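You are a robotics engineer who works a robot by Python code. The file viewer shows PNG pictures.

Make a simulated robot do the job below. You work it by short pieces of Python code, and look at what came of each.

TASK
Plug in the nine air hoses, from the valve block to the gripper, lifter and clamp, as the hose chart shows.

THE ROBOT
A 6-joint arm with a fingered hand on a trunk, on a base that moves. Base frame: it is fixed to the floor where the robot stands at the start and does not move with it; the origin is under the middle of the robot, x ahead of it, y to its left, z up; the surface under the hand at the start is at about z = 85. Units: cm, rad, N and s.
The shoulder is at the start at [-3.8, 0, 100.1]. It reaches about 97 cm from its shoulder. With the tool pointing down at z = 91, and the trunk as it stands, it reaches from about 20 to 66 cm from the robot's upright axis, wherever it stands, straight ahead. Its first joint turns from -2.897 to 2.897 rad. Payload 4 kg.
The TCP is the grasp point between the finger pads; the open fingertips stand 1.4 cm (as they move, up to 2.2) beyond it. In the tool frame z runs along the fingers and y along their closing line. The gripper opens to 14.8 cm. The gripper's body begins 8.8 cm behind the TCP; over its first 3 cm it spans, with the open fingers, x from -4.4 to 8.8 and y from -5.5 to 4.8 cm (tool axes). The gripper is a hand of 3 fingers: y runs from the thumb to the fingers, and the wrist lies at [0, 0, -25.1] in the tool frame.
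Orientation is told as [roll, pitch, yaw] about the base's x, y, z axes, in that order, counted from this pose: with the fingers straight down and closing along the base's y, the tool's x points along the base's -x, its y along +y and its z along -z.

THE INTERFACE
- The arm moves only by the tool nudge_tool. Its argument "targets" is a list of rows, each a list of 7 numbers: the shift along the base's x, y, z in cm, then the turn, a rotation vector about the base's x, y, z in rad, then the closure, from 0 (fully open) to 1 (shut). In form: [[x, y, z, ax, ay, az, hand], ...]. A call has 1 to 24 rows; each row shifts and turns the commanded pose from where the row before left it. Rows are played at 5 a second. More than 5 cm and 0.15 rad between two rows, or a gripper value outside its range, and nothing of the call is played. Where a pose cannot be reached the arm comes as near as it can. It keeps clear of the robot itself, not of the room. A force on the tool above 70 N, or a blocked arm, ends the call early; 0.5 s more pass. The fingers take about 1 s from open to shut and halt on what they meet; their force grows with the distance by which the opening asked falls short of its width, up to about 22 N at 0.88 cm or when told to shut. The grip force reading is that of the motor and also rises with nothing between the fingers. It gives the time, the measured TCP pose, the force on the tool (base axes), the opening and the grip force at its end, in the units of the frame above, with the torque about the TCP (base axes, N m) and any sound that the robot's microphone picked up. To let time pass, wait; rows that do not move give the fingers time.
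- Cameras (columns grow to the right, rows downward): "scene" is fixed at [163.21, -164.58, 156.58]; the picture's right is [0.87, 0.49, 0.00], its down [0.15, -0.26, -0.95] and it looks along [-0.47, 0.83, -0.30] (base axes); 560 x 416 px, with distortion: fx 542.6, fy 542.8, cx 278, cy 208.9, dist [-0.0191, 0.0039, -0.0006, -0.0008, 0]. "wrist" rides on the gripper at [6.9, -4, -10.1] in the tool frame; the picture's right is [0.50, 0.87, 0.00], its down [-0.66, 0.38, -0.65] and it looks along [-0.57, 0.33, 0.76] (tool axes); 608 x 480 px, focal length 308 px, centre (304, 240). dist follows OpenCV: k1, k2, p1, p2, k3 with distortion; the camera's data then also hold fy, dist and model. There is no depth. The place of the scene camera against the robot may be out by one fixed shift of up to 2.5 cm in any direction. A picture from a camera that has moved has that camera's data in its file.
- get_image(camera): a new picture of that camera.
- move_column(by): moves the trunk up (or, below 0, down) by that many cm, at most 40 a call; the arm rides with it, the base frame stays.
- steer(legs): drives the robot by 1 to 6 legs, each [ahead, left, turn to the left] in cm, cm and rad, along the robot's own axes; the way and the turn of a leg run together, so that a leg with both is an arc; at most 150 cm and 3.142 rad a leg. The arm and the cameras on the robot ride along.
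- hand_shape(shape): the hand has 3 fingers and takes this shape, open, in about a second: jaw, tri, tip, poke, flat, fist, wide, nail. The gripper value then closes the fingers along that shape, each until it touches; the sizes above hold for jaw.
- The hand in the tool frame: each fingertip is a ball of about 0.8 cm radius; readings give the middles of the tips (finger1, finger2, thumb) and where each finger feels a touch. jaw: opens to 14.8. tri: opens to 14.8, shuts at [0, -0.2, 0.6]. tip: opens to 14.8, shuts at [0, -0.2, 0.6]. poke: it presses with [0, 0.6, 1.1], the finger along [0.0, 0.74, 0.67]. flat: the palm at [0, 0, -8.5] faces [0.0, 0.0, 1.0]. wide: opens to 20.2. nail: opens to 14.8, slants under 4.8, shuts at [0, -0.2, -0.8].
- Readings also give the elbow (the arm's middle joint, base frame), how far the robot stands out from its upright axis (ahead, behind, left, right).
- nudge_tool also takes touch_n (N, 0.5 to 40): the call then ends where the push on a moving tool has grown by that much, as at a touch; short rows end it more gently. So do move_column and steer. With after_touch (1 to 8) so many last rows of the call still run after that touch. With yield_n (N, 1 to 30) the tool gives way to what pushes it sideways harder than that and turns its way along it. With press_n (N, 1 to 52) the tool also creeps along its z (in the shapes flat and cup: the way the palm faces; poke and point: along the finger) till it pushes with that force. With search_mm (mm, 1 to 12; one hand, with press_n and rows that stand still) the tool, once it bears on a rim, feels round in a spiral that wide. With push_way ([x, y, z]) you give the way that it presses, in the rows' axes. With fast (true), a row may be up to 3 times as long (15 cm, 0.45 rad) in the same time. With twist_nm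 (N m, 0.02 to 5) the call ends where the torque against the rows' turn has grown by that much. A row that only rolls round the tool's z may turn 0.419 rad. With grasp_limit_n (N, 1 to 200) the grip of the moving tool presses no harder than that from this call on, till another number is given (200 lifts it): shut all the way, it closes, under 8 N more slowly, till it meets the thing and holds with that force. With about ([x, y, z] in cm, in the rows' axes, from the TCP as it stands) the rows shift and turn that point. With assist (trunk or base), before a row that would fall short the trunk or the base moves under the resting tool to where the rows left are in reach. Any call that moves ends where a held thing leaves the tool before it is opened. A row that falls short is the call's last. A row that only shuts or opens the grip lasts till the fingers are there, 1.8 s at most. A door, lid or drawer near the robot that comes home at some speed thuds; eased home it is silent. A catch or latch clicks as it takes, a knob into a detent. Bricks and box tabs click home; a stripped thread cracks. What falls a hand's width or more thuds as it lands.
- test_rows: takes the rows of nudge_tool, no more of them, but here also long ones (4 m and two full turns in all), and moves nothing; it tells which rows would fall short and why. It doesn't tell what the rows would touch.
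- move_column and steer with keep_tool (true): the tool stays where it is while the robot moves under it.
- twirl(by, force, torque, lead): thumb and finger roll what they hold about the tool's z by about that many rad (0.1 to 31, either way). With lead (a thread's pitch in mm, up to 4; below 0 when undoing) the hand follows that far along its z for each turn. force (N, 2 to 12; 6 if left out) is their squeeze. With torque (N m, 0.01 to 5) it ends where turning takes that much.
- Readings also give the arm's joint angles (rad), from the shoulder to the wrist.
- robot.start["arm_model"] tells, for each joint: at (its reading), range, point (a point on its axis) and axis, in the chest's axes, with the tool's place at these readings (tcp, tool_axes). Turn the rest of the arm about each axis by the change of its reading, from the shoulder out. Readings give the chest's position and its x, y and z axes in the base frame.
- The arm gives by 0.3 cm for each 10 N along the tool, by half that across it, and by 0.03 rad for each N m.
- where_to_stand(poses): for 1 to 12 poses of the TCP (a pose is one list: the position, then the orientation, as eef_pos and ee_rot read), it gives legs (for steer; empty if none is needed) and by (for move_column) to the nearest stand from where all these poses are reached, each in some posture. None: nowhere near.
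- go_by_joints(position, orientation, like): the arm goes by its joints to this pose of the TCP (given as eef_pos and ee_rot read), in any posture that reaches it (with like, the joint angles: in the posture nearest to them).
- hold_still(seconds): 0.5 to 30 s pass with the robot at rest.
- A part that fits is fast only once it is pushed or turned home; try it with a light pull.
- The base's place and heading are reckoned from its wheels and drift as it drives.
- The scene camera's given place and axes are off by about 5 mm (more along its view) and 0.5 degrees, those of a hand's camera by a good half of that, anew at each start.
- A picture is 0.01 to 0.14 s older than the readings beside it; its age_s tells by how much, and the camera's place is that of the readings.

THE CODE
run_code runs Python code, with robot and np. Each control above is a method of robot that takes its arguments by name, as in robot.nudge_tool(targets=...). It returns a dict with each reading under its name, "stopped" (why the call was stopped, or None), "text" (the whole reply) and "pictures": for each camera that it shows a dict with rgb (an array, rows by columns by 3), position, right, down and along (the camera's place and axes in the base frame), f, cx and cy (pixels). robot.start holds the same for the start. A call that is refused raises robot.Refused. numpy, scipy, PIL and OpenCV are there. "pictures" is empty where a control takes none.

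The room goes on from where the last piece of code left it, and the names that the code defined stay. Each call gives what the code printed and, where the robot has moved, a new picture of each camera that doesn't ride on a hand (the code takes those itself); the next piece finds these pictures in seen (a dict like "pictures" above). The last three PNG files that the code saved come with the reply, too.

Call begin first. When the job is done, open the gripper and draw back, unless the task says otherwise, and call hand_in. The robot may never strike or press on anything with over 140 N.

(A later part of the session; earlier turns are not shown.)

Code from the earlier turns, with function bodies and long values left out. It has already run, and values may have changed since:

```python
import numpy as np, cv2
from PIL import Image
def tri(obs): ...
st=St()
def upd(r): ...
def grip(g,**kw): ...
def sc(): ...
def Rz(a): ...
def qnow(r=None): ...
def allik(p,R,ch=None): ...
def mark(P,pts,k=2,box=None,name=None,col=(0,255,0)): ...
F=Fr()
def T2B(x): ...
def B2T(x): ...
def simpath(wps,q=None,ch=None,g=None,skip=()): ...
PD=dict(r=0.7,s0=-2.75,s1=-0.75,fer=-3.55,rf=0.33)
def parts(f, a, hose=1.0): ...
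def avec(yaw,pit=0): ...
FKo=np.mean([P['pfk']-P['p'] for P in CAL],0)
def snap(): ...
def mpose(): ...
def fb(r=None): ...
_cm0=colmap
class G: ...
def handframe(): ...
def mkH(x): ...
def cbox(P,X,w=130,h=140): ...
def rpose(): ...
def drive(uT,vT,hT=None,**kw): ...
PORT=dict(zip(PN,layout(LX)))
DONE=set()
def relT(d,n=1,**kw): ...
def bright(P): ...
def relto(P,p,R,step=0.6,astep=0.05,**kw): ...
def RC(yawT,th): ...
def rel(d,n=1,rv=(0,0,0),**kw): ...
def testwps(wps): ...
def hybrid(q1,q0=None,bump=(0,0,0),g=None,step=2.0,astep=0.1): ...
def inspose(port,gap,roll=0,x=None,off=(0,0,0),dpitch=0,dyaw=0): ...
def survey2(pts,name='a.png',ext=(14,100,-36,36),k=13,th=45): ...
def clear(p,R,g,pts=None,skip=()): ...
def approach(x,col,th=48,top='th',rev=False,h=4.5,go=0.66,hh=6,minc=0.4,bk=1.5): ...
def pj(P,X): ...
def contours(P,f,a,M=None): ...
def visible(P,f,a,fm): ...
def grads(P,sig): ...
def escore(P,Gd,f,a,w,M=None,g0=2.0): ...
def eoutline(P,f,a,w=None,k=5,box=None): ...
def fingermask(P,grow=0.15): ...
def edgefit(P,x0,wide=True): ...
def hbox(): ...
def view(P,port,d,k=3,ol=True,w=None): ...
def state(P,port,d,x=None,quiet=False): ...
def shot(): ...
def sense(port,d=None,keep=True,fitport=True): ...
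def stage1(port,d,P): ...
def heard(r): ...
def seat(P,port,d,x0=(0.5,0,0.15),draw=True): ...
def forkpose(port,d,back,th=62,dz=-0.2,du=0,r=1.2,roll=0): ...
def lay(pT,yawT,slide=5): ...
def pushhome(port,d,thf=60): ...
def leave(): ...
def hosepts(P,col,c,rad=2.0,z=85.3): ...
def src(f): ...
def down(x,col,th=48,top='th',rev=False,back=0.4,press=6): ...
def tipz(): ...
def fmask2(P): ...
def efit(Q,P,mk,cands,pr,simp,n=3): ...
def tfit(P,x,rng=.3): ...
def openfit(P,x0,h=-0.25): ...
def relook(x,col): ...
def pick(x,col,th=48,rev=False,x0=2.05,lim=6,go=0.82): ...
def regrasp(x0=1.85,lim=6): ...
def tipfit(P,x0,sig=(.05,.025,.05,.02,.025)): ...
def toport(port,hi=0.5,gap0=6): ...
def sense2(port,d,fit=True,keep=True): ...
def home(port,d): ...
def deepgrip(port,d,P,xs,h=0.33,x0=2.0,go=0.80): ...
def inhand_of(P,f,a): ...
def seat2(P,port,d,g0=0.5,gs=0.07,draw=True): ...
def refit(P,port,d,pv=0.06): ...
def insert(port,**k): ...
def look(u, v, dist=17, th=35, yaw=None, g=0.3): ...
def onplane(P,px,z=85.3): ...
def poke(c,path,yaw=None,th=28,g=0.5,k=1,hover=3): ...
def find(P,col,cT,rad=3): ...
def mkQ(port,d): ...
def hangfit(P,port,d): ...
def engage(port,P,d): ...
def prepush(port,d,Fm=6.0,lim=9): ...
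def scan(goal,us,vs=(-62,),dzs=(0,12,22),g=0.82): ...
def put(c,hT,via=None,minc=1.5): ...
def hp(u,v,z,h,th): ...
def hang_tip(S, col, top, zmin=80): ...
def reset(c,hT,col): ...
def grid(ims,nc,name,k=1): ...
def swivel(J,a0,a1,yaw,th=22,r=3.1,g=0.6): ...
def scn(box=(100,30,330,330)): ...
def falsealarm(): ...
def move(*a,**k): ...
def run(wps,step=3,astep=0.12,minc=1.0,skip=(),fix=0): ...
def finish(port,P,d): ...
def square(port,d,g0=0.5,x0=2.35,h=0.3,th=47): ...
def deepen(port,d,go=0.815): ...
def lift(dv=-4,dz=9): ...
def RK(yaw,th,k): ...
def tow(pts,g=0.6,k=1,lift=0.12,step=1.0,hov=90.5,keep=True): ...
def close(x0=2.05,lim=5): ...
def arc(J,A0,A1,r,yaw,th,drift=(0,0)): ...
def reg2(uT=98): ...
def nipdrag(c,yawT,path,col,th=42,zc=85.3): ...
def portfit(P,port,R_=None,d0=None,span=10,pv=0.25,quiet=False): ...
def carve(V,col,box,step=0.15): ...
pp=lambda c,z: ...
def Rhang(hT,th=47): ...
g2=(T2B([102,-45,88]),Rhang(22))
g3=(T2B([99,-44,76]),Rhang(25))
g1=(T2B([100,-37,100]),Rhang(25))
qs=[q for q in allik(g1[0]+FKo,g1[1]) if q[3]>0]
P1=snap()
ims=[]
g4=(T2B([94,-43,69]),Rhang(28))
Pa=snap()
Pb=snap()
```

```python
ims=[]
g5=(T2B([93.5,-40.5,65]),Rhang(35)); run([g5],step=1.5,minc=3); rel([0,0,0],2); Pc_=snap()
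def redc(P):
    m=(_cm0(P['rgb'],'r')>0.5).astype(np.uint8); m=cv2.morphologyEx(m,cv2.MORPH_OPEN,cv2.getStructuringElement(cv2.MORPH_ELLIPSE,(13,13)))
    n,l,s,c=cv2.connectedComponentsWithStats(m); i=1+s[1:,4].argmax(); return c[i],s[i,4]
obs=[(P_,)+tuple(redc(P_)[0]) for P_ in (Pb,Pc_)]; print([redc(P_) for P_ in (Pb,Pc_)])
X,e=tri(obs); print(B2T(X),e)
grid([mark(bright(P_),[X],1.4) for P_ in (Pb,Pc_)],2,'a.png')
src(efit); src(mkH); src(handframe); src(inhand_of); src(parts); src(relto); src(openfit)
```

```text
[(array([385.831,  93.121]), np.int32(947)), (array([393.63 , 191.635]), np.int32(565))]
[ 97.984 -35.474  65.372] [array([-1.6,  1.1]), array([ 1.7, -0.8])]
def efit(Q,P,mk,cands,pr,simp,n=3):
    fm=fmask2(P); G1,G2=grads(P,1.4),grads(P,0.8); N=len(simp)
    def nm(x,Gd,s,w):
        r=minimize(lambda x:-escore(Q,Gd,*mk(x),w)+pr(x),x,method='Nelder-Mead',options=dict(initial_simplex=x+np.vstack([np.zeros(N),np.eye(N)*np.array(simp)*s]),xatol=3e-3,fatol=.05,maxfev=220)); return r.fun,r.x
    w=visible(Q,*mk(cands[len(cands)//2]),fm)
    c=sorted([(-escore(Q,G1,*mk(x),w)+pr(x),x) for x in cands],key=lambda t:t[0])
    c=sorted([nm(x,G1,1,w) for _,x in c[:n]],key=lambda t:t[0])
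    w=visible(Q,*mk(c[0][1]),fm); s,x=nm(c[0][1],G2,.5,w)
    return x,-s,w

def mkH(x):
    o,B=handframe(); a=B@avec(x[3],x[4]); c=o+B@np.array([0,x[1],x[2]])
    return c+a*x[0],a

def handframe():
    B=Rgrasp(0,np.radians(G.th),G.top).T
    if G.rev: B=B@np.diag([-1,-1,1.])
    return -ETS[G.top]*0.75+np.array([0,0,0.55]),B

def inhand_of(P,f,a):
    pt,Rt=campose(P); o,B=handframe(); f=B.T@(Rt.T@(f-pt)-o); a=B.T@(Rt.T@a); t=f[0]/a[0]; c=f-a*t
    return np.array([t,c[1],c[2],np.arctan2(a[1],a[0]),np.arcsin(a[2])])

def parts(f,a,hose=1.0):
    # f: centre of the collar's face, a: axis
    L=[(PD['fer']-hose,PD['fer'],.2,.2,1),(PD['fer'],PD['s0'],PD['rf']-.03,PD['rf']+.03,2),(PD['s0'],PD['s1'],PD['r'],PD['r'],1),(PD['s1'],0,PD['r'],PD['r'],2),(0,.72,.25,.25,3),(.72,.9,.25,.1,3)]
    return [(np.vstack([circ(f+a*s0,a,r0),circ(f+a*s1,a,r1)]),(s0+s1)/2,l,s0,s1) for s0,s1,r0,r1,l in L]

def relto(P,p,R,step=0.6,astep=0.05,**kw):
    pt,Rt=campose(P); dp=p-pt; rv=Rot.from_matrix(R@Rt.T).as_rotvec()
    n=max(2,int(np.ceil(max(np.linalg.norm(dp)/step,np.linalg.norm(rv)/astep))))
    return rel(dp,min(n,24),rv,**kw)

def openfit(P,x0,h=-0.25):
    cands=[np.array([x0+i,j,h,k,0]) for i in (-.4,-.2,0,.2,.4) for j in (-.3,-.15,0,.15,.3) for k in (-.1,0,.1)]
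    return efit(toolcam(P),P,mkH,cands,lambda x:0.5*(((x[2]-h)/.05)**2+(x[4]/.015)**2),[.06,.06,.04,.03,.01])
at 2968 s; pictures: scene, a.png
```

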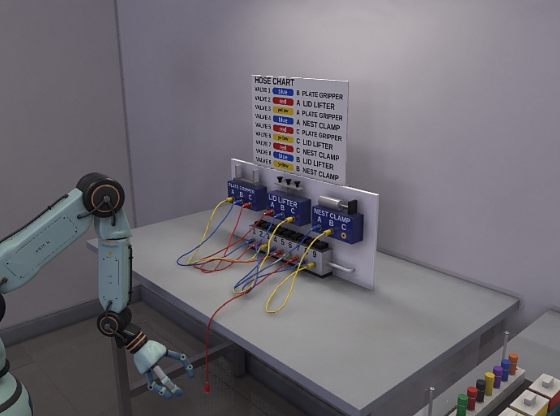

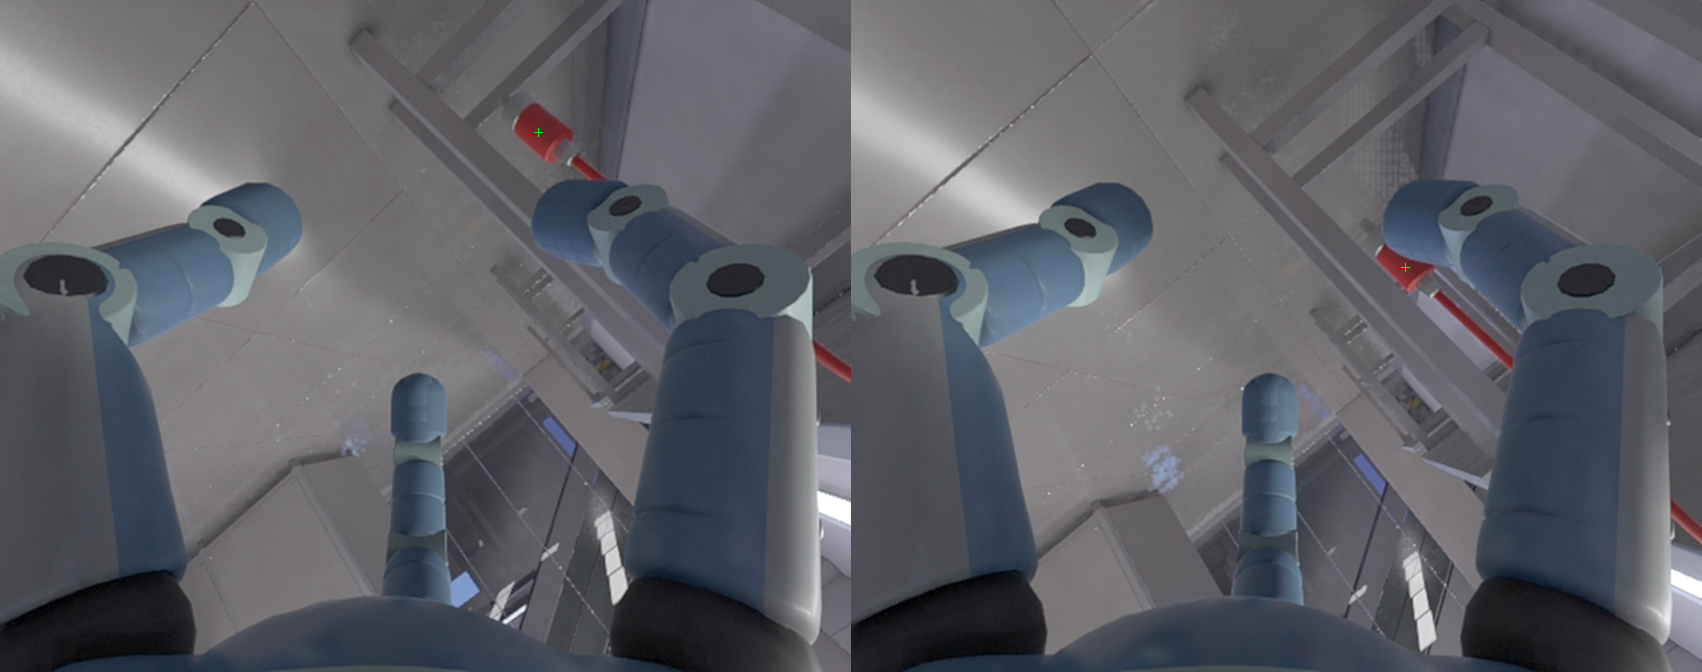

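```python
ims=[]; G.th,G.top,G.rev,G.col=47,'th',False,'r'; print(PD)
hT=38; Rg=Rhang(hT); nn=-(F.R@avec(np.radians(hT)))
def hangpose(f,x=(2.3,0,0.4,0,0),off=0): return f-Rg@mkH(np.array(x,float))[0]+nn*off,Rg
fH=X+[0,0,-1.6]
run([hangpose(fH,off=4.0)],step=1.0,minc=3); grip(0.62); rel([0,0,0],2)
def mkV(x): 
    a=np.array([x[3],x[4],-1.]); return np.array(x[:3]),a/np.linalg.norm(a)
def vfit(P,f0,rng=0.5):
    dcam=f0-P['position']; dcam/=np.linalg.norm(dcam); e1=np.cross(dcam,[0,0,1.]); e1/=np.linalg.norm(e1); e2=np.cross(dcam,e1)
    cands=[np.r_[f0+e1*i+e2*j+dcam*k,0,0] for i in np.linspace(-rng,rng,7) for j in np.linspace(-rng,rng,7) for k in (-rng,0,rng)]
    x,s,w=efit(P,P,mkV,cands,lambda x:0.5*((x[3]/.03)**2+(x[4]/.03)**2),[.08,.08,.08,.02,.02],n=4)
    print('  vfit',B2T(x[:3]).round(2),x[3:].round(2),round(s),w.sum(),'inhand',inhand_of(P,*mkV(x)).round(2))
    ims.append(eoutline(bright(P),*mkV(x),w,4,cbox(P,x[:3]+[0,0,1.5],120,120))); return x
P=snap(); xv=vfit(P,fH,0.7); ims.append(mark(bright(P),[],1)); grid(ims,3,'a.png')
```

```text
{'r': 0.7, 's0': -2.75, 's1': -0.75, 'fer': -3.55, 'rf': 0.33}
  vfit [ 98.87 -35.13  63.32] [-0.   -0.02] 130 136.39999999999998 inhand [ 2.74  0.21 -4.51  0.01  0.01]
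at 2971 s; pictures: scene, a.png
```

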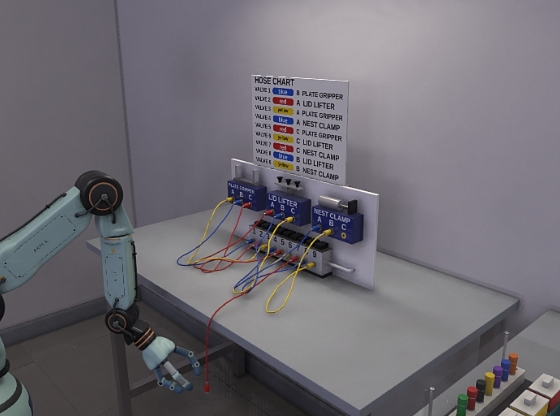

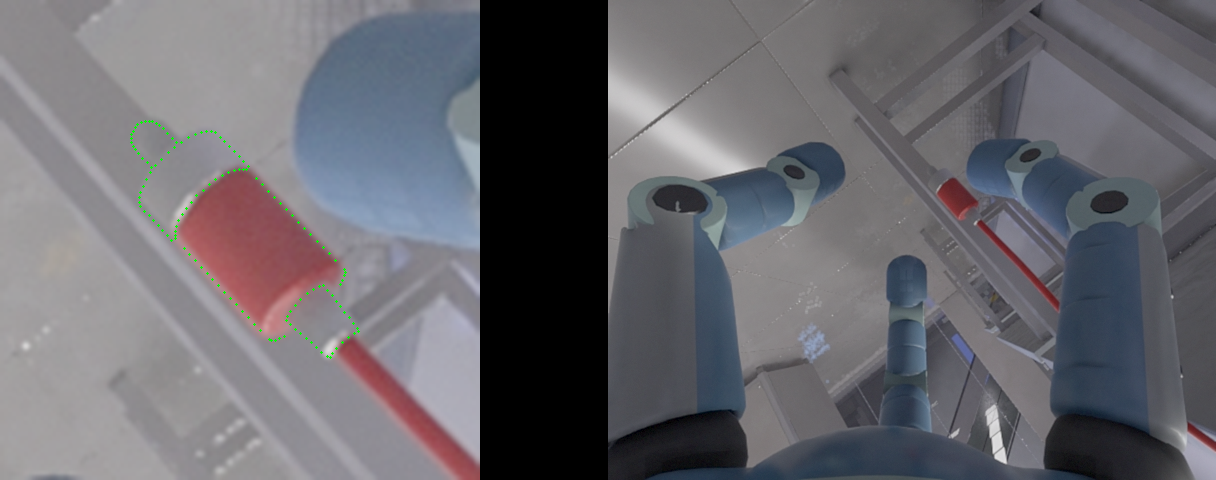

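```python
ims=[]
relto(P,*hangpose(xv[:3],off=1.8)); grip(0.74); rel([0,0,0],2); P=snap(); xv=vfit(P,xv[:3],0.4)
relto(P,*hangpose(xv[:3],off=0)); rel([0,0,0],2); P=snap(); xv=vfit(P,xv[:3],0.3)
relto(P,*hangpose(xv[:3],off=0)); grip(0.82); rel([0,0,0],2); P=snap(); xv=vfit(P,xv[:3],0.3); fb()
grid(ims,3,'a.png')
```

```text
vfit [ 99.03 -35.06  63.17] [-0.01  0.  ] 125 127.39999999999998 inhand [ 2.42 -0.05 -1.61 -0.01  0.  ]
  vfit [ 98.97 -35.09  63.23] [ 0.   -0.01] 178 134.39999999999998 inhand [2.27 0.05 0.46 0.01 0.  ]
  vfit [ 98.99 -35.03  63.22] [ 0.   -0.01] 140 101.0 inhand [ 2.29 -0.04  0.35  0.02  0.  ]
r [2.19  2.169 2.04 ] z [0.57 0.51 0.61] w 2.57 gf 0.0 F [0.2, 0.2, -0.3] touch None [] None
at 2977 s; pictures: scene, a.png
```

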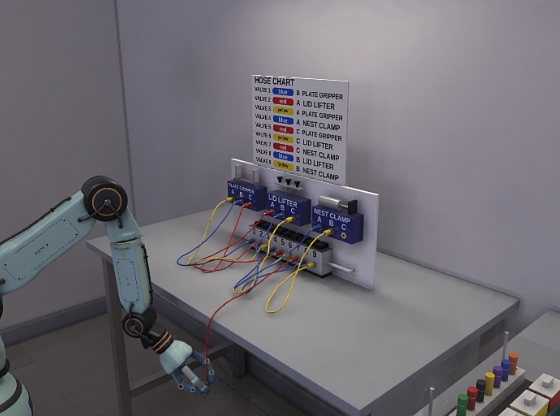

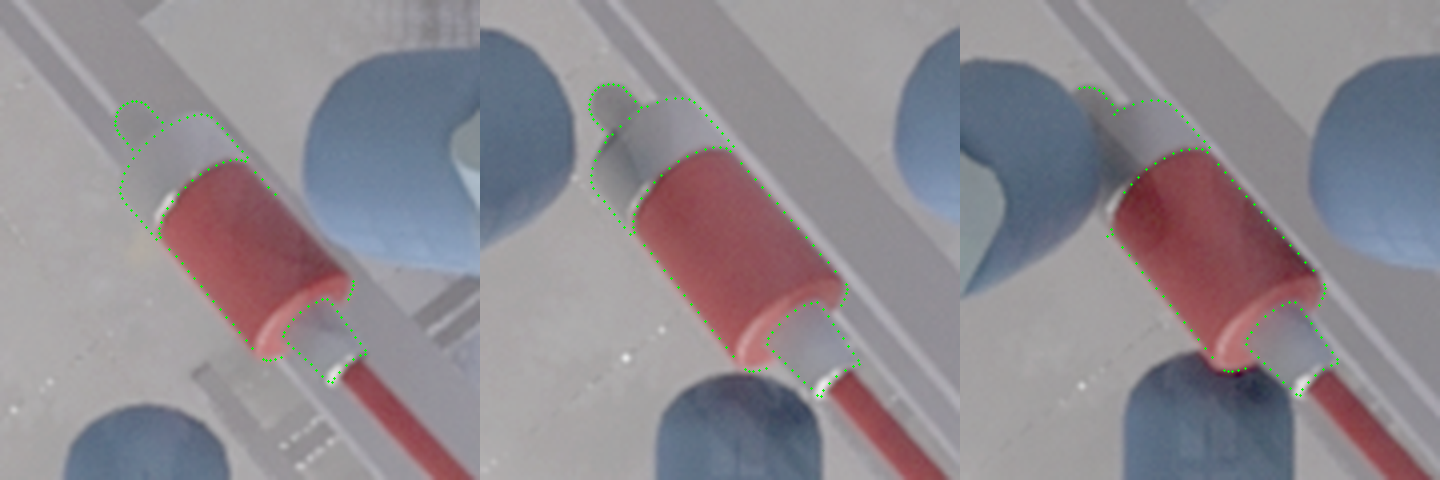

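```python
ims=[]; G.x=np.array([2.29,0,0.35,0,0])
grip(0.885,grasp_limit_n=4); fb(); shot()
grip(0.93,grasp_limit_n=5); rel([0,0,0],2); fb(); shot()
grip(1.0,grasp_limit_n=7); rel([0,0,0],3); fb(); shot()
grid(ims,3,'a.png')
```

```text
r [1.454 1.579 1.36 ] z [0.5  0.56 0.47] w 1.73 gf 2.7 F [-0.1, 0.2, -1.3] touch [[0.65, 0.65, 0.43], [-0.67, 0.59, 0.46], [-0.08, -0.87, 0.91]] [] None
   inhand [ 2.446  0.001  0.375  0.011 -0.117] 91
r [1.454 1.547 1.27 ] z [0.5  0.49 0.38] w 1.75 gf 5.4 F [0.1, -0.6, 0.8] touch [[0.73, 0.63, 0.4], [-0.78, 0.62, 0.37], [-0.06, -0.66, 0.82]] [] None
   inhand [ 2.425  0.004  0.426  0.004 -0.148] 90
r [1.4  1.48 1.2 ] z [0.39 0.54 0.43] w 1.76 gf 6.9 F [0.9, 0.2, 0.0] touch [[0.68, 0.6, 0.37], [-0.74, 0.62, 0.42], [-0.05, -0.72, 0.76]] [] None
   inhand [ 2.475 -0.005  0.443  0.028 -0.193] 86
at 2981 s; pictures: scene, a.png
```

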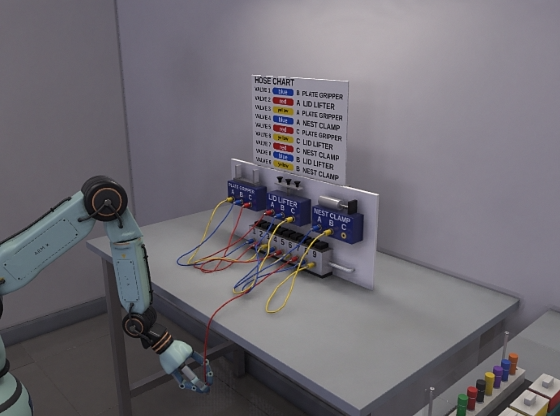

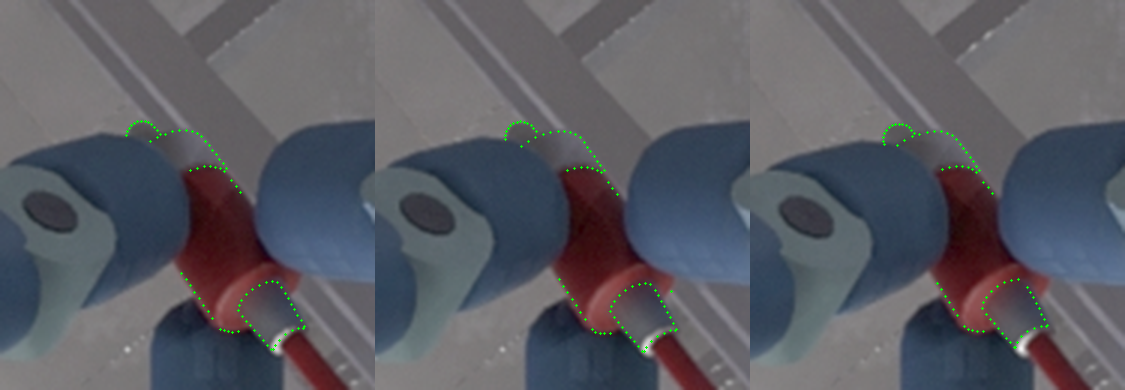

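```python
ims=[]
grip(0.8); robot.hold_still(seconds=4.0); rel([0,0,0],1); P=snap(); xv=vfit(P,xv[:3],0.3)
relto(P,*hangpose(xv[:3],x=(1.95,0,0.15,0,0))); rel([0,0,0],3); P=snap(); xv=vfit(P,xv[:3],0.3)
G.x=inhand_of(P,*mkV(xv))
grip(0.885,grasp_limit_n=4); fb(); shot()
grip(0.93,grasp_limit_n=5); rel([0,0,0],2); fb(); shot()
grip(1.0,grasp_limit_n=6.5); rel([0,0,0],3); fb(); shot()
upd(robot.hold_still(seconds=3.0)); fb(); shot()
grid(ims,3,'a.png')
```

```text
vfit [ 99.07 -34.96  63.1 ] [0.02 0.03] 144 110.9 inhand [ 2.41 -0.01  0.33 -0.01 -0.03]
  vfit [ 99.06 -35.01  63.09] [0.02 0.03] 160 128.39999999999998 inhand [ 2.03 -0.03  0.22 -0.02 -0.03]
r [1.632 1.734 1.53 ] z [0.45 0.6  0.57] w 1.68 gf 0.0 F [-0.9, 0.1, 0.3] touch [[0.82, 0.67, 0.52], [-0.64, 0.7, 0.52], None] [] None
   inhand [ 2.172 -0.025  0.243  0.025 -0.048] 89
r [1.432 1.476 1.371] z [0.47 0.5  0.42] w 1.81 gf 4.8 F [-0.1, -0.6, 0.1] touch [[0.72, 0.59, 0.39], [-0.71, 0.58, 0.39], [0.0, -0.82, 0.81]] [] None
   inhand [ 2.117 -0.032  0.474  0.013 -0.105] 88
r [1.436 1.476 1.371] z [0.55 0.5  0.42] w 1.72 gf 6.3 F [0.5, -0.6, 0.4] touch [[0.73, 0.57, 0.38], [-0.69, 0.57, 0.28], [-0.07, -0.82, 0.75]] [] None
   inhand [ 2.114 -0.012  0.467  0.016 -0.133] 87
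r [1.503 1.476 1.371] z [0.51 0.5  0.42] w 1.63 gf 6.7 F [0.5, 0.1, 0.4] touch [[0.65, 0.65, 0.48], [-0.75, 0.56, 0.49], [0.02, -0.73, 0.83]] [] None
   inhand [ 2.115 -0.027  0.433  0.009 -0.116] 88
at 2996 s; pictures: scene, a.png
```

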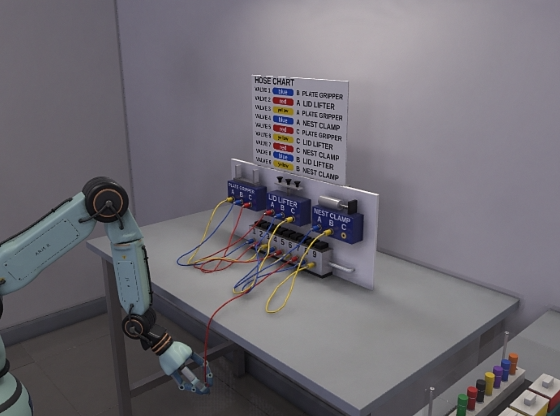

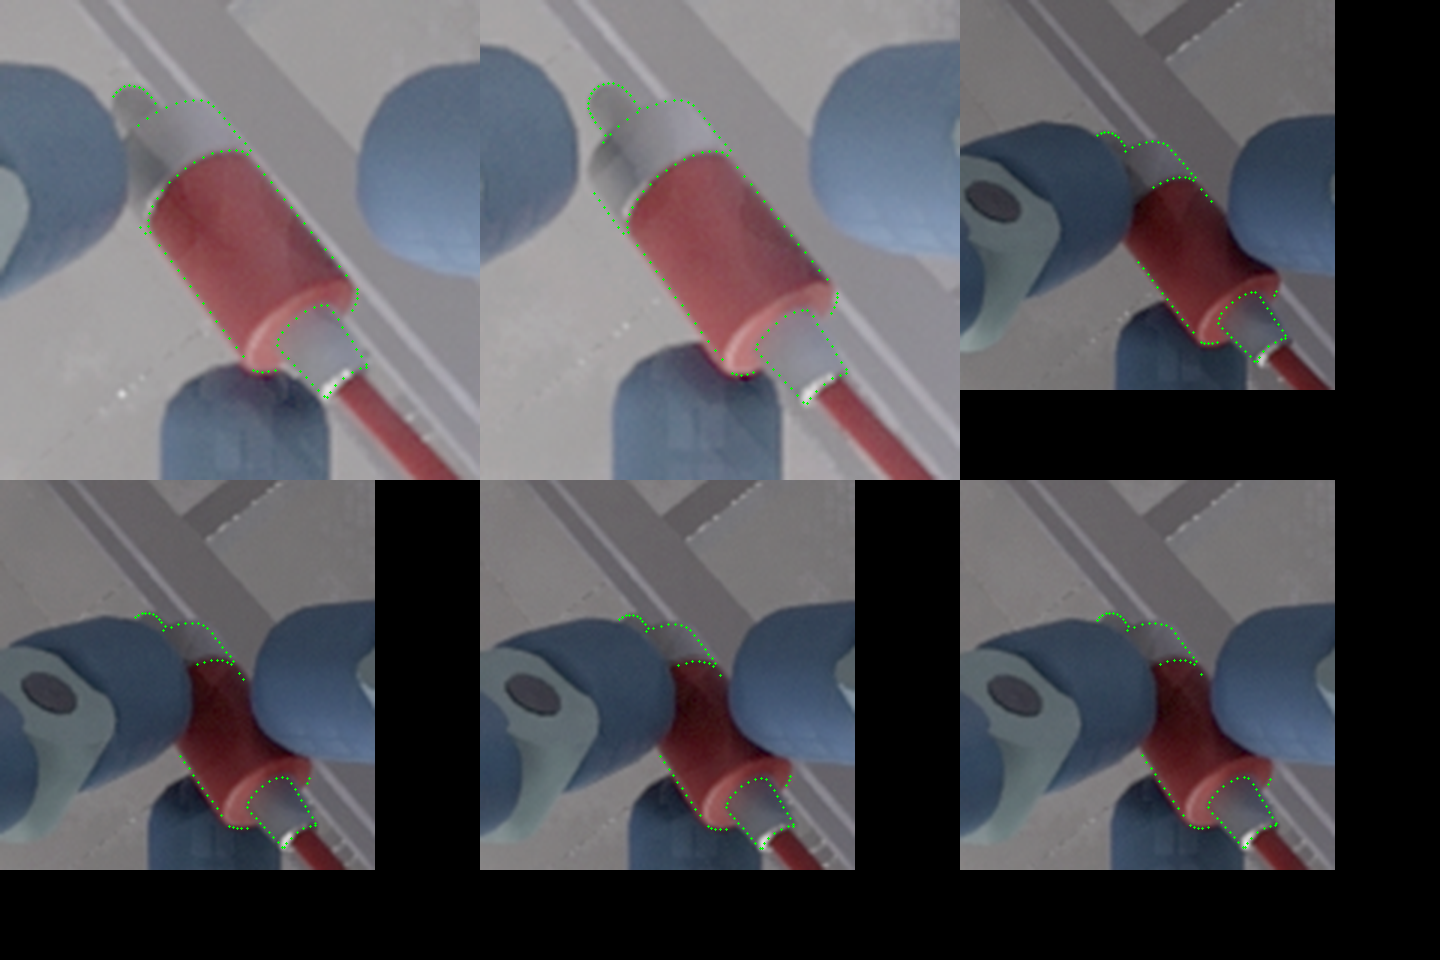

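```python
def wph(c,hT,phi): return (T2B(c),Rhang(hT)@Rz(phi))
for sg in (1,-1):
    print(sg,(F.R.T@(Rhang(38)@Rz(sg*1.57))[:,1]).round(2))
W=[wph((102,-40,69),34,-0.4),wph((107,-42,76),30,-1.0),wph((110,-42,85),27,-1.6),wph((111,-39,94),25,-2.3),wph((110,-33,101),25,-3.14)]
q=qnow()
for w in W:
    s=simpath([w],q=q); q=np.array(s['q']); print(s)
print(testwps(W))
```

```text
1 [ 0.62 -0.79  0.  ]
-1 [-0.62  0.79  0.  ]
{'q': array([ 0.37,  0.58,  2.31,  0.58, -0.66, -0.35]), 'maxstep': 0.06, 'margin': 0.25, 'err': 0.0, 'min5': 0.66, 'cl': (6.02, 'base0', 'table')}
{'q': array([ 0.51,  0.39,  2.32,  0.63, -0.49, -1.09]), 'maxstep': 0.08, 'margin': 0.24, 'err': 0.01, 'min5': 0.49, 'cl': (7.06, 'kn0', 'table')}
{'q': array([ 0.59,  0.19,  2.25,  1.13, -0.29, -2.24]), 'maxstep': 0.14, 'margin': 0.25, 'err': 0.0, 'min5': 0.29, 'cl': (7.08, 'kn1', 'table')}
{'q': array([ 0.58,  0.07,  2.06,  2.14, -0.34, -3.96]), 'maxstep': 0.16, 'margin': -0.96, 'err': 0.0, 'min5': 0.27, 'cl': (7.43, 'tip1', 'table')}
{'q': array([ 0.5 ,  0.08,  1.8 ,  2.46, -0.56, -5.12]), 'maxstep': 0.09, 'margin': -2.12, 'err': 0.01, 'min5': 0.35, 'cl': (9.85, 'tip1', 'table')}
would fall short: row 4, 5 (row 4: joint 6 at its end (1 is at the shoulder); short by 5.5 cm and 0.367 rad; another posture of the arm reaches the last pose; with assist the robot looks for a place from which the rows are in reach)
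fingertips at the last pose, as now bent (base frame): [[92.0, -58.3, 100.2], [91.4, -55.8, 100.2], [93.0, -56.7, 101.6]]
at 2996 s; pictures: scene
```

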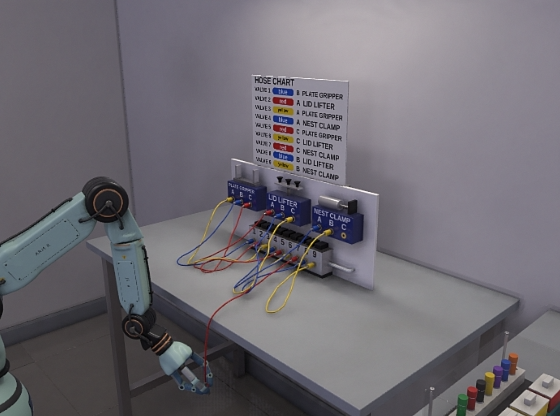

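```python
W=[wph((102,-39.5,69),46,-0.4),wph((107,-41,76),56,-1.0),wph((110,-41,85),66,-1.6),wph((111,-38,94),72,-2.3),wph((110,-33,101),76,-3.14)]
q=qnow()
for w in W:
    s=simpath([w],q=q); q=np.array(s['q']); print(s)
print(testwps(W))
```

```text
{'q': array([ 0.46,  0.58,  2.35,  0.23, -0.7 , -0.28]), 'maxstep': 0.05, 'margin': 0.22, 'err': 0.0, 'min5': 0.69, 'cl': (6.1, 'base0', 'table')}
{'q': array([ 0.71,  0.41,  2.35, -0.32, -0.55, -0.71]), 'maxstep': 0.05, 'margin': 0.2, 'err': 0.0, 'min5': 0.55, 'cl': (6.9, 'kn1', 'table')}
{'q': array([ 0.88,  0.23,  2.25, -1.15, -0.47, -0.72]), 'maxstep': 0.08, 'margin': 0.22, 'err': 0.0, 'min5': 0.46, 'cl': (6.5, 'kn1', 'table')}
{'q': array([ 0.92,  0.12,  2.05, -1.79, -0.53, -0.82]), 'maxstep': 0.05, 'margin': 0.33, 'err': 0.0, 'min5': 0.47, 'cl': (6.24, 'tip1', 'table')}
{'q': array([ 0.86,  0.1 ,  1.84, -2.13, -0.62, -1.27]), 'maxstep': 0.03, 'margin': 0.53, 'err': 0.01, 'min5': 0.53, 'cl': (9.48, 'tip0', 'table')}
every row is in reach
fingertips at the last pose, as now bent (base frame): [[92.9, -57.7, 100.2], [90.6, -56.6, 100.2], [92.4, -55.9, 101.6]]
at 2996 s; pictures: scene
```

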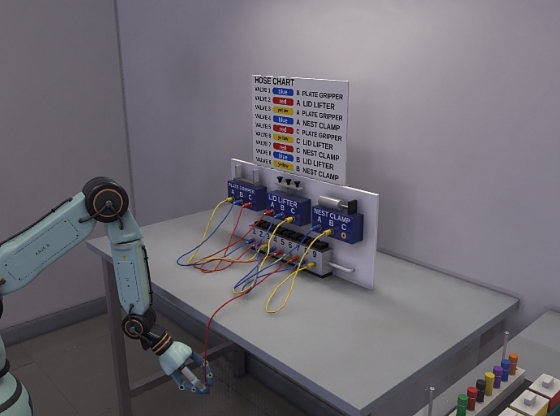

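```python
ims=[]; sims=[]
try:
    for w in W:
        run([w],step=1.2,astep=0.07,minc=3); fb(); P=shot(); sims.append(mark(sc(),[],2,(130,200,330,416)))
        assert G.s>55 and st.r['finger_force']>3
finally: grid(ims,5,'a.png'); grid(sims,4,'b.png'); Image.fromarray(mark(bright(snap()),[],1.3)).save('c.png')
```

```text
r [1.503 1.476 1.371] z [0.51 0.5  0.42] w 1.67 gf 6.3 F [0.7, 0.0, -0.5] touch [[0.69, 0.64, 0.52], [-0.83, 0.56, 0.55], [-0.13, -0.76, 0.8]] [] None
   inhand [ 2.158 -0.026  0.414  0.015 -0.17 ] 90
r [1.422 1.476 1.371] z [0.48 0.5  0.42] w 1.68 gf 6.4 F [0.4, -0.6, -0.8] touch [[0.71, 0.63, 0.38], [-0.83, 0.65, 0.51], [-0.04, -0.77, 0.75]] [] None
   inhand [ 2.11  -0.002  0.41  -0.002 -0.154] 97
r [1.422 1.476 1.371] z [0.48 0.5  0.42] w 1.72 gf 6.5 F [-0.1, 0.1, 0.0] touch [[0.64, 0.67, 0.4], [-0.61, 0.7, 0.53], [-0.08, -0.68, 0.79]] [] None
   inhand [ 2.122 -0.008  0.398 -0.004 -0.172] 117
r [1.521 1.476 1.371] z [0.5  0.5  0.42] w 1.73 gf 6.9 F [0.7, -0.1, 0.2] touch [[0.71, 0.68, 0.41], [-0.74, 0.54, 0.4], [-0.07, -0.72, 0.85]] [] None
   inhand [ 2.122 -0.019  0.427  0.005 -0.181] 148
r [1.327 1.476 1.371] z [0.43 0.5  0.42] w 1.69 gf 6.4 F [-0.2, -0.3, 0.1] touch [[0.71, 0.69, 0.41], [-0.8, 0.68, 0.45], [-0.06, -0.69, 0.81]] [] None
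   inhand [ 2.189  0.026  0.318  0.005 -0.171] 128
at 3009 s; pictures: scene, a.png, b.png, c.png
```

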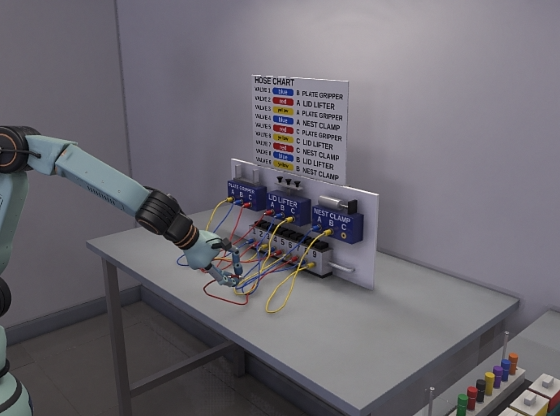

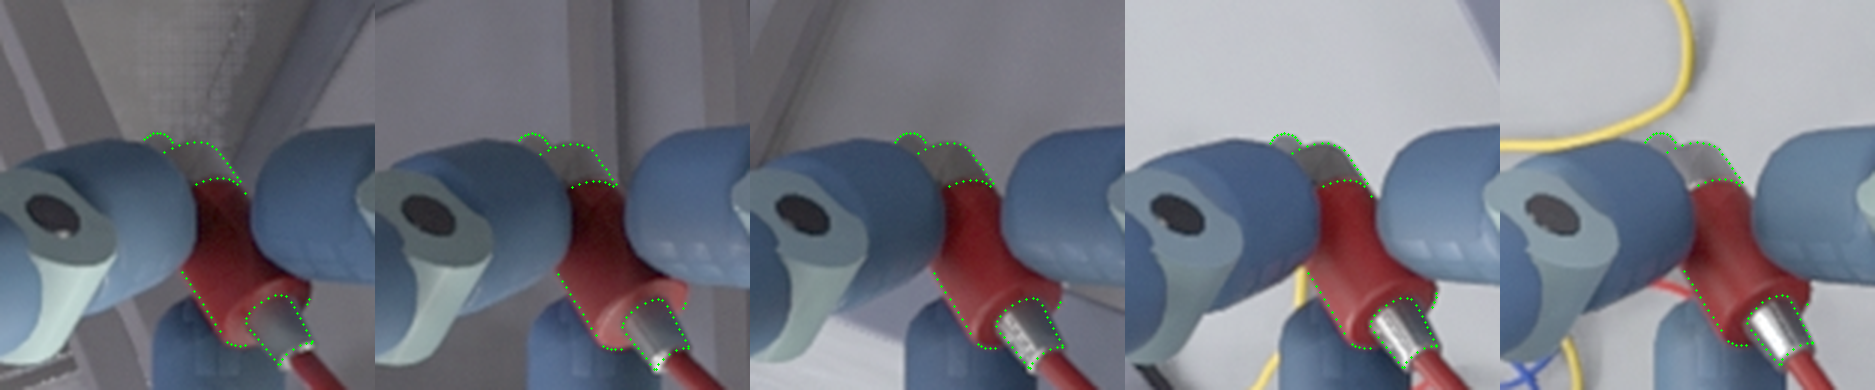

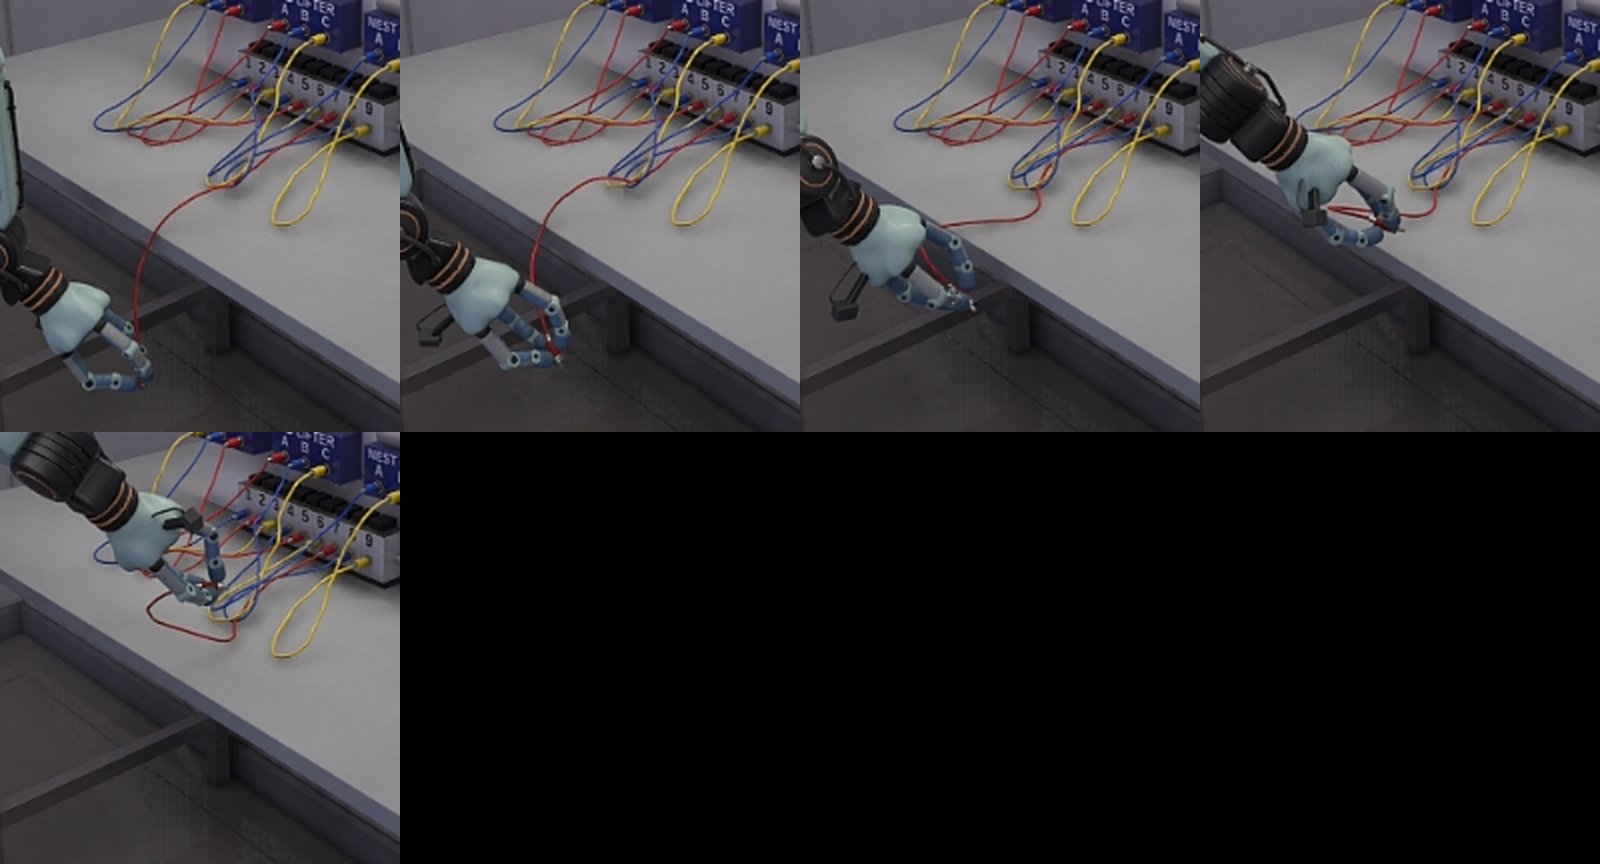

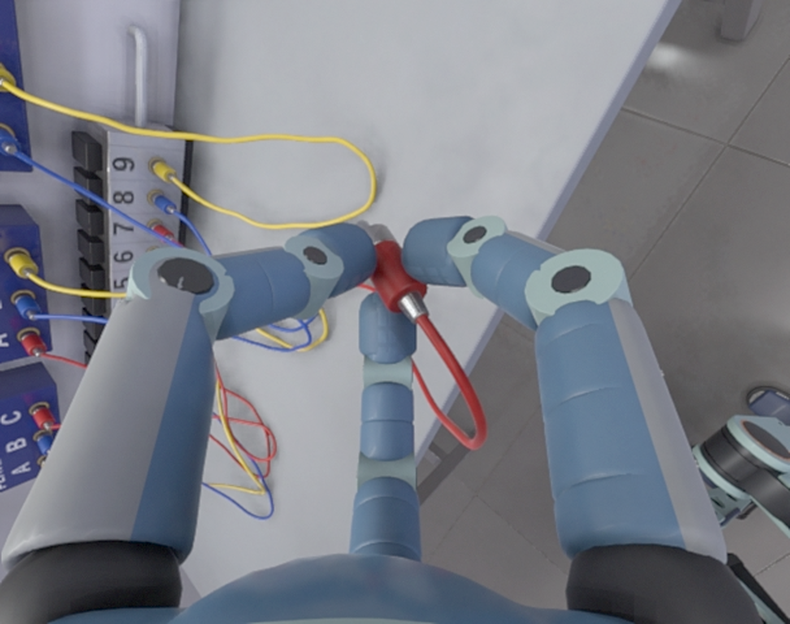

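```python
ims=[]
drive(76.5,-61.5); fb(); shot()
w=inspose('cC',7,off=(0.5,0,1.0)); qs=[q for q in allik(w[0]+FKo,w[1]) if q[3]<0]
move(w,[inspose('cC',0.0)],qs=qs,minc=1.0,step=1.5,astep=0.08); fb(); P=shot()
Image.fromarray(mark(bright(P),[T2B(PORT[k]) for k in ('cA','cB','cC')],1.6)).save('b.png'); grid(ims,3,'a.png')
d=portfit(P,'cC',0.92,np.array([.15,-.2,.2]),pv=0.3); print(d)
```

```text
robot at T [ 76.661 -61.515] 90.0 [47.4, 31.7, 35.6, 43.3] None
r [1.327 1.476 1.371] z [0.43 0.5  0.42] w 1.69 gf 6.8 F [0.9, -0.5, 0.0] touch [[0.65, 0.71, 0.29], [-0.81, 0.57, 0.51], [-0.09, -0.74, 0.79]] [] None
   inhand [ 2.173  0.03   0.336  0.004 -0.183] 134
move [ 0.76  0.34  1.54 -1.77 -0.71 -1.63] (6.46, 'tip1', 'cB') (0, 0, 0) cost 1.6 up -0.54
r [1.327 1.476 1.371] z [0.43 0.5  0.42] w 1.69 gf 6.6 F [-0.7, 0.9, -0.3] touch [[0.7, 0.64, 0.47], [-0.84, 0.64, 0.34], [-0.14, -0.65, 0.76]] [] None
   inhand [ 2.189  0.031  0.359  0.01  -0.196] 113
   port cC d [-0.346 -0.103  0.191] R 0.95 {'cC': 36} rms 0.006
[-0.346 -0.103  0.191]
at 3013 s; pictures: scene, b.png, a.png
```

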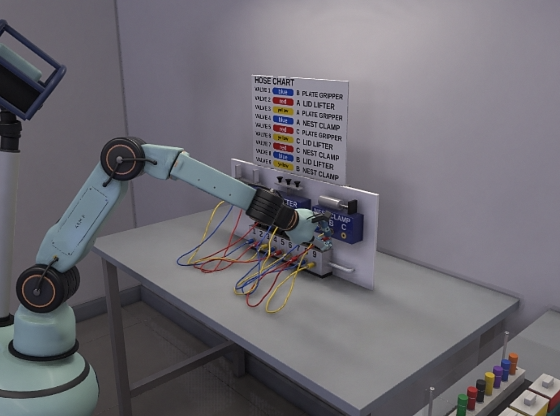

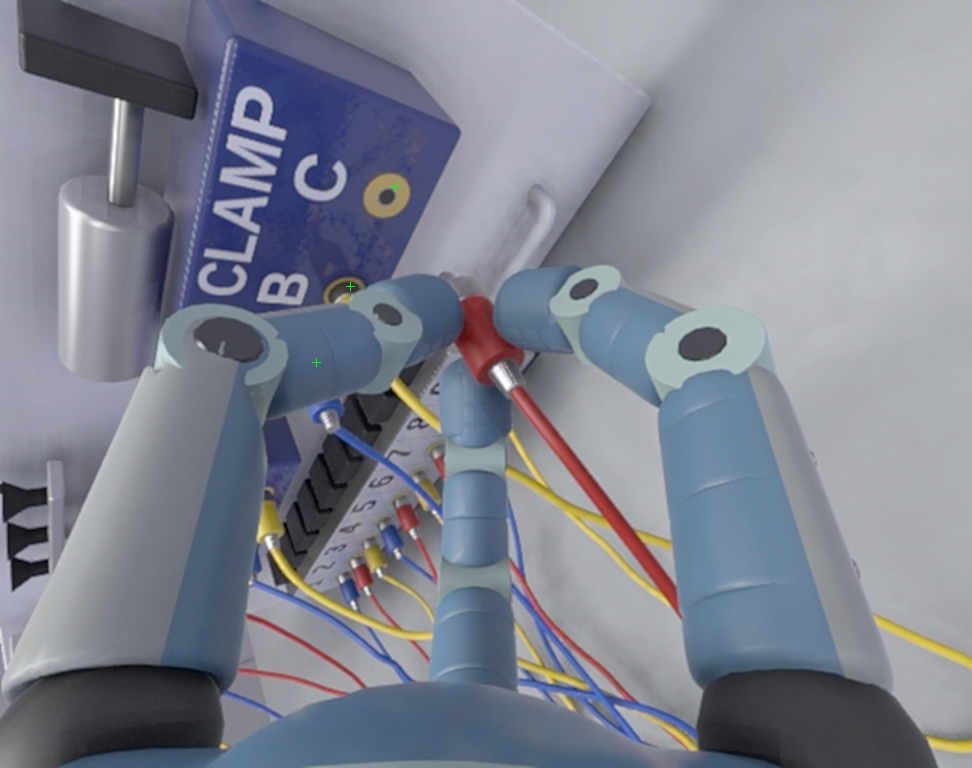

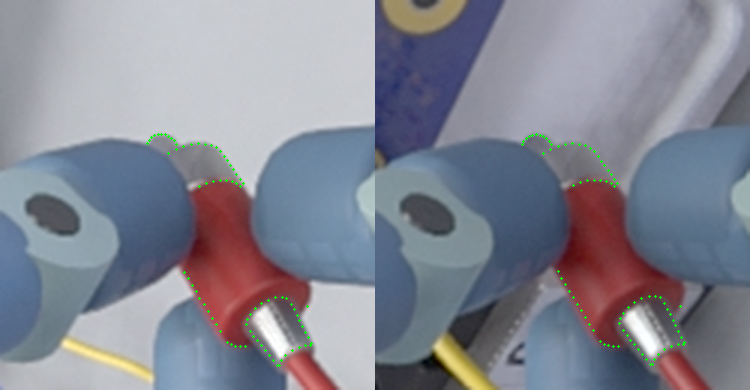

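```python
ims=[]
try:
    run([inspose('cC',2.7,off=d)],step=1,minc=0.2)
    P=snap(); G.x,G.s,w=tipfit(P,G.x,(.1,.03,.1,.03,.05)); d=portfit(P,'cC',0.92,d,pv=0.15); state(P,'cC',d); ims.append(view(P,'cC',d,w=w))
    P,d=engage('cC',P,d); G.d=d
    Fp=prepush('cC',d,Fm=6.5,lim=9); fb()
finally: grid(ims,4,'a.png')
```

```text
port cC d [-0.371 -0.053  0.14 ] R 0.95 {'cC': 36} rms 0.005
   gap 2.71 tip 0.00 0.05 rear -0.02 0.01 yaw -0.5 pitch 0.8 | d [-0.37 -0.05  0.14] x [ 2.2   0.03  0.36  0.   -0.18] s 112 F [ 0.   0.8 -0.8]
   gap 2.13 tip 0.04 0.02 rear 0.05 0.03 yaw 0.2 pitch -0.1 | d [-0.42 -0.04  0.09] x [ 2.2   0.03  0.36  0.   -0.18] s 105 F [ 1.3 -0.2 -0.7]
   gap 1.41 tip 0.05 0.06 rear 0.06 0.06 yaw 0.1 pitch -0.0 | d [-0.3  -0.05  0.15] x [ 2.2   0.03  0.36  0.   -0.18] s 105 F [-0.1 -0.   0.5]
   gap 0.75 tip 0.03 0.11 rear 0.02 0.12 yaw -0.3 pitch -0.1 | d [-0.36 -0.07  0.09] x [ 2.2   0.03  0.36  0.   -0.18] s 105 F [ 0.  -0.7 -0.4]
   gap 0.66 tip 0.00 -0.01 rear -0.01 -0.00 yaw -0.3 pitch -0.1 | d [-0.37 -0.07  0.12] x [ 2.2   0.03  0.36  0.   -0.18] s 105 F [ 0.  -3.   0.1]
   prepush [[0.3, -3.3, 0.3], [0.1, -5.0, 1.0], [-0.0, -5.2, 0.6], [0.2, -6.9, 0.4]]
   gap 0.58 tip -0.15 0.07 rear -0.04 0.10 yaw 2.1 pitch -0.7 | d [-0.37 -0.07  0.12] x [ 1.96  0.04  0.41  0.04 -0.19] s 82 F [ 0.2 -6.9  0.4]
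r [1.406 1.5   1.041] z [0.41 0.48 0.45] w 1.71 gf 8.9 F [-1.8, -6.5, 1.1] touch [[0.59, 0.69, 0.4], [-0.82, 0.62, 0.34], [-0.1, -0.45, 0.69]] [] None
at 3027 s; pictures: scene, a.png
```

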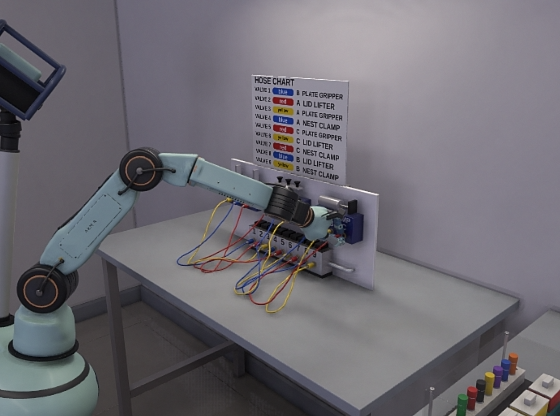

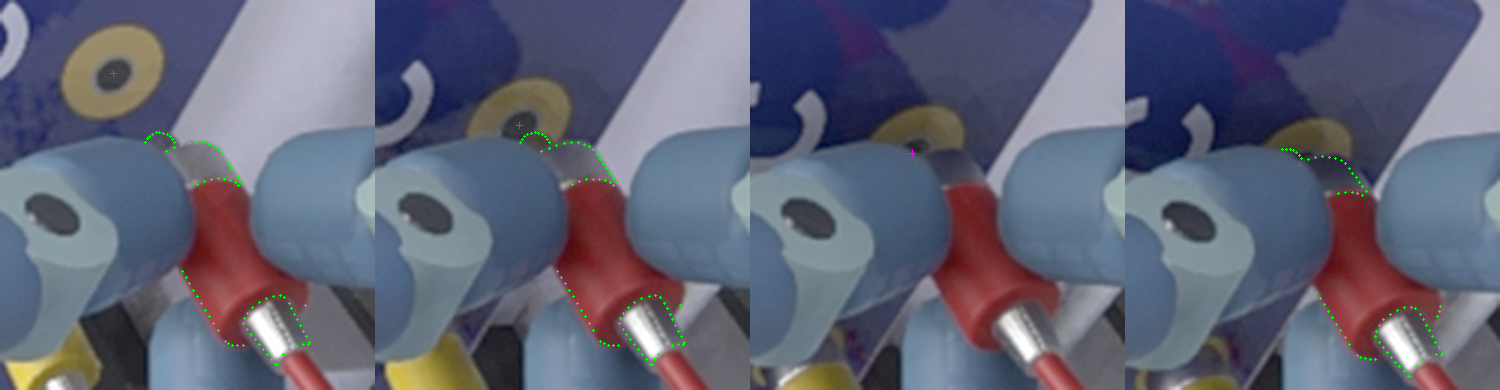

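```python
ims=[]
try:
    d=home('cC',d); print(sorted(DONE),len(DONE))
finally: fb(); grid(ims,4,'a.png')
```

```text
push [[0, -9, 2], [0, -12, 0], [0, -8, 0], ['heard: snap']] [0.07 0.46 0.07] None
   pull [-0.7, 2.3, 5.3]
   seat cC: gap 0.12 yaw 2.3 pitch -1.9 off -0.06 -0.00 score 140/94
['cA', 'cB', 'cC', 'gA', 'gB', 'gC', 'lA', 'lB', 'lC', 'v1', 'v2', 'v3', 'v4', 'v5', 'v6', 'v7', 'v8', 'v9'] 18
r [1.964 2.067 2.121] z [0.6  0.59 0.59] w 2.47 gf 0.1 F [-0.3, -0.9, -0.1] touch None [] None
at 3037 s; pictures: scene, a.png
```

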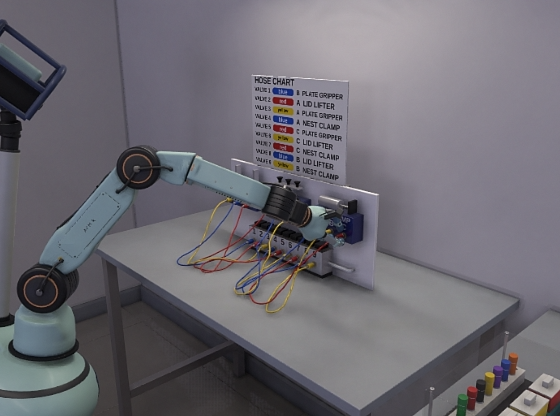

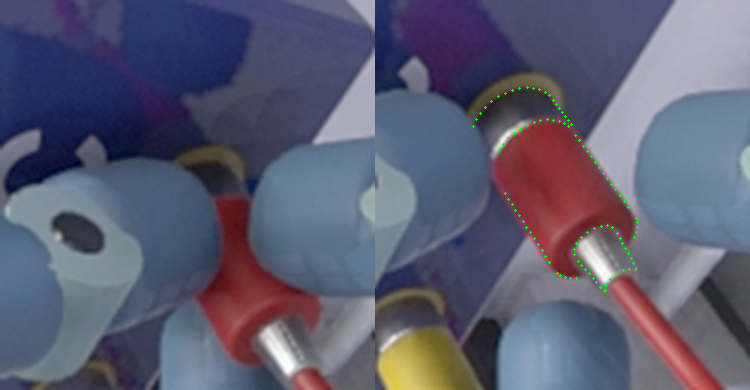

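```python
ims=[]
leave(); relT([0,-7,4],3); grip(0.3)
V=[]
for u,v,z,th in [(98,-12,113,38),(82,-12,113,38),(66,-12,113,38)]:
    p,h=rpose(); ur,vr=B2T(p)[:2]; yw=np.degrees(np.arctan2(v-vr,u-ur))
    move((T2B([u,v,z]),RC(yw,th)),step=3,astep=0.13,minc=2)
    if st.g!=0: grip(0)
    V.append(snap())
for i,P in enumerate(V): Image.fromarray(mark(bright(P),[],2.4)).save('abc'[i]+'.png')
```

```text
move [ 0.47 -0.1   1.64  0.15  0.76  2.  ] (13.11, 'tip0', 'ctop') (0, 0, 0) cost 7.9 up -0.36
move [ 0.14 -0.22  1.76  0.05  0.74  2.06] (12.57, 'tip2', 'ltop') (0, 0, 0) cost 0.8 up -0.79
move [-0.23 -0.2   1.74 -0.07  0.74  2.14] (13.57, 'tip0', 'gtop') (0, 0, 0) cost 0.6 up -0.79
at 3062 s; pictures: scene, a.png, b.png, c.png
```

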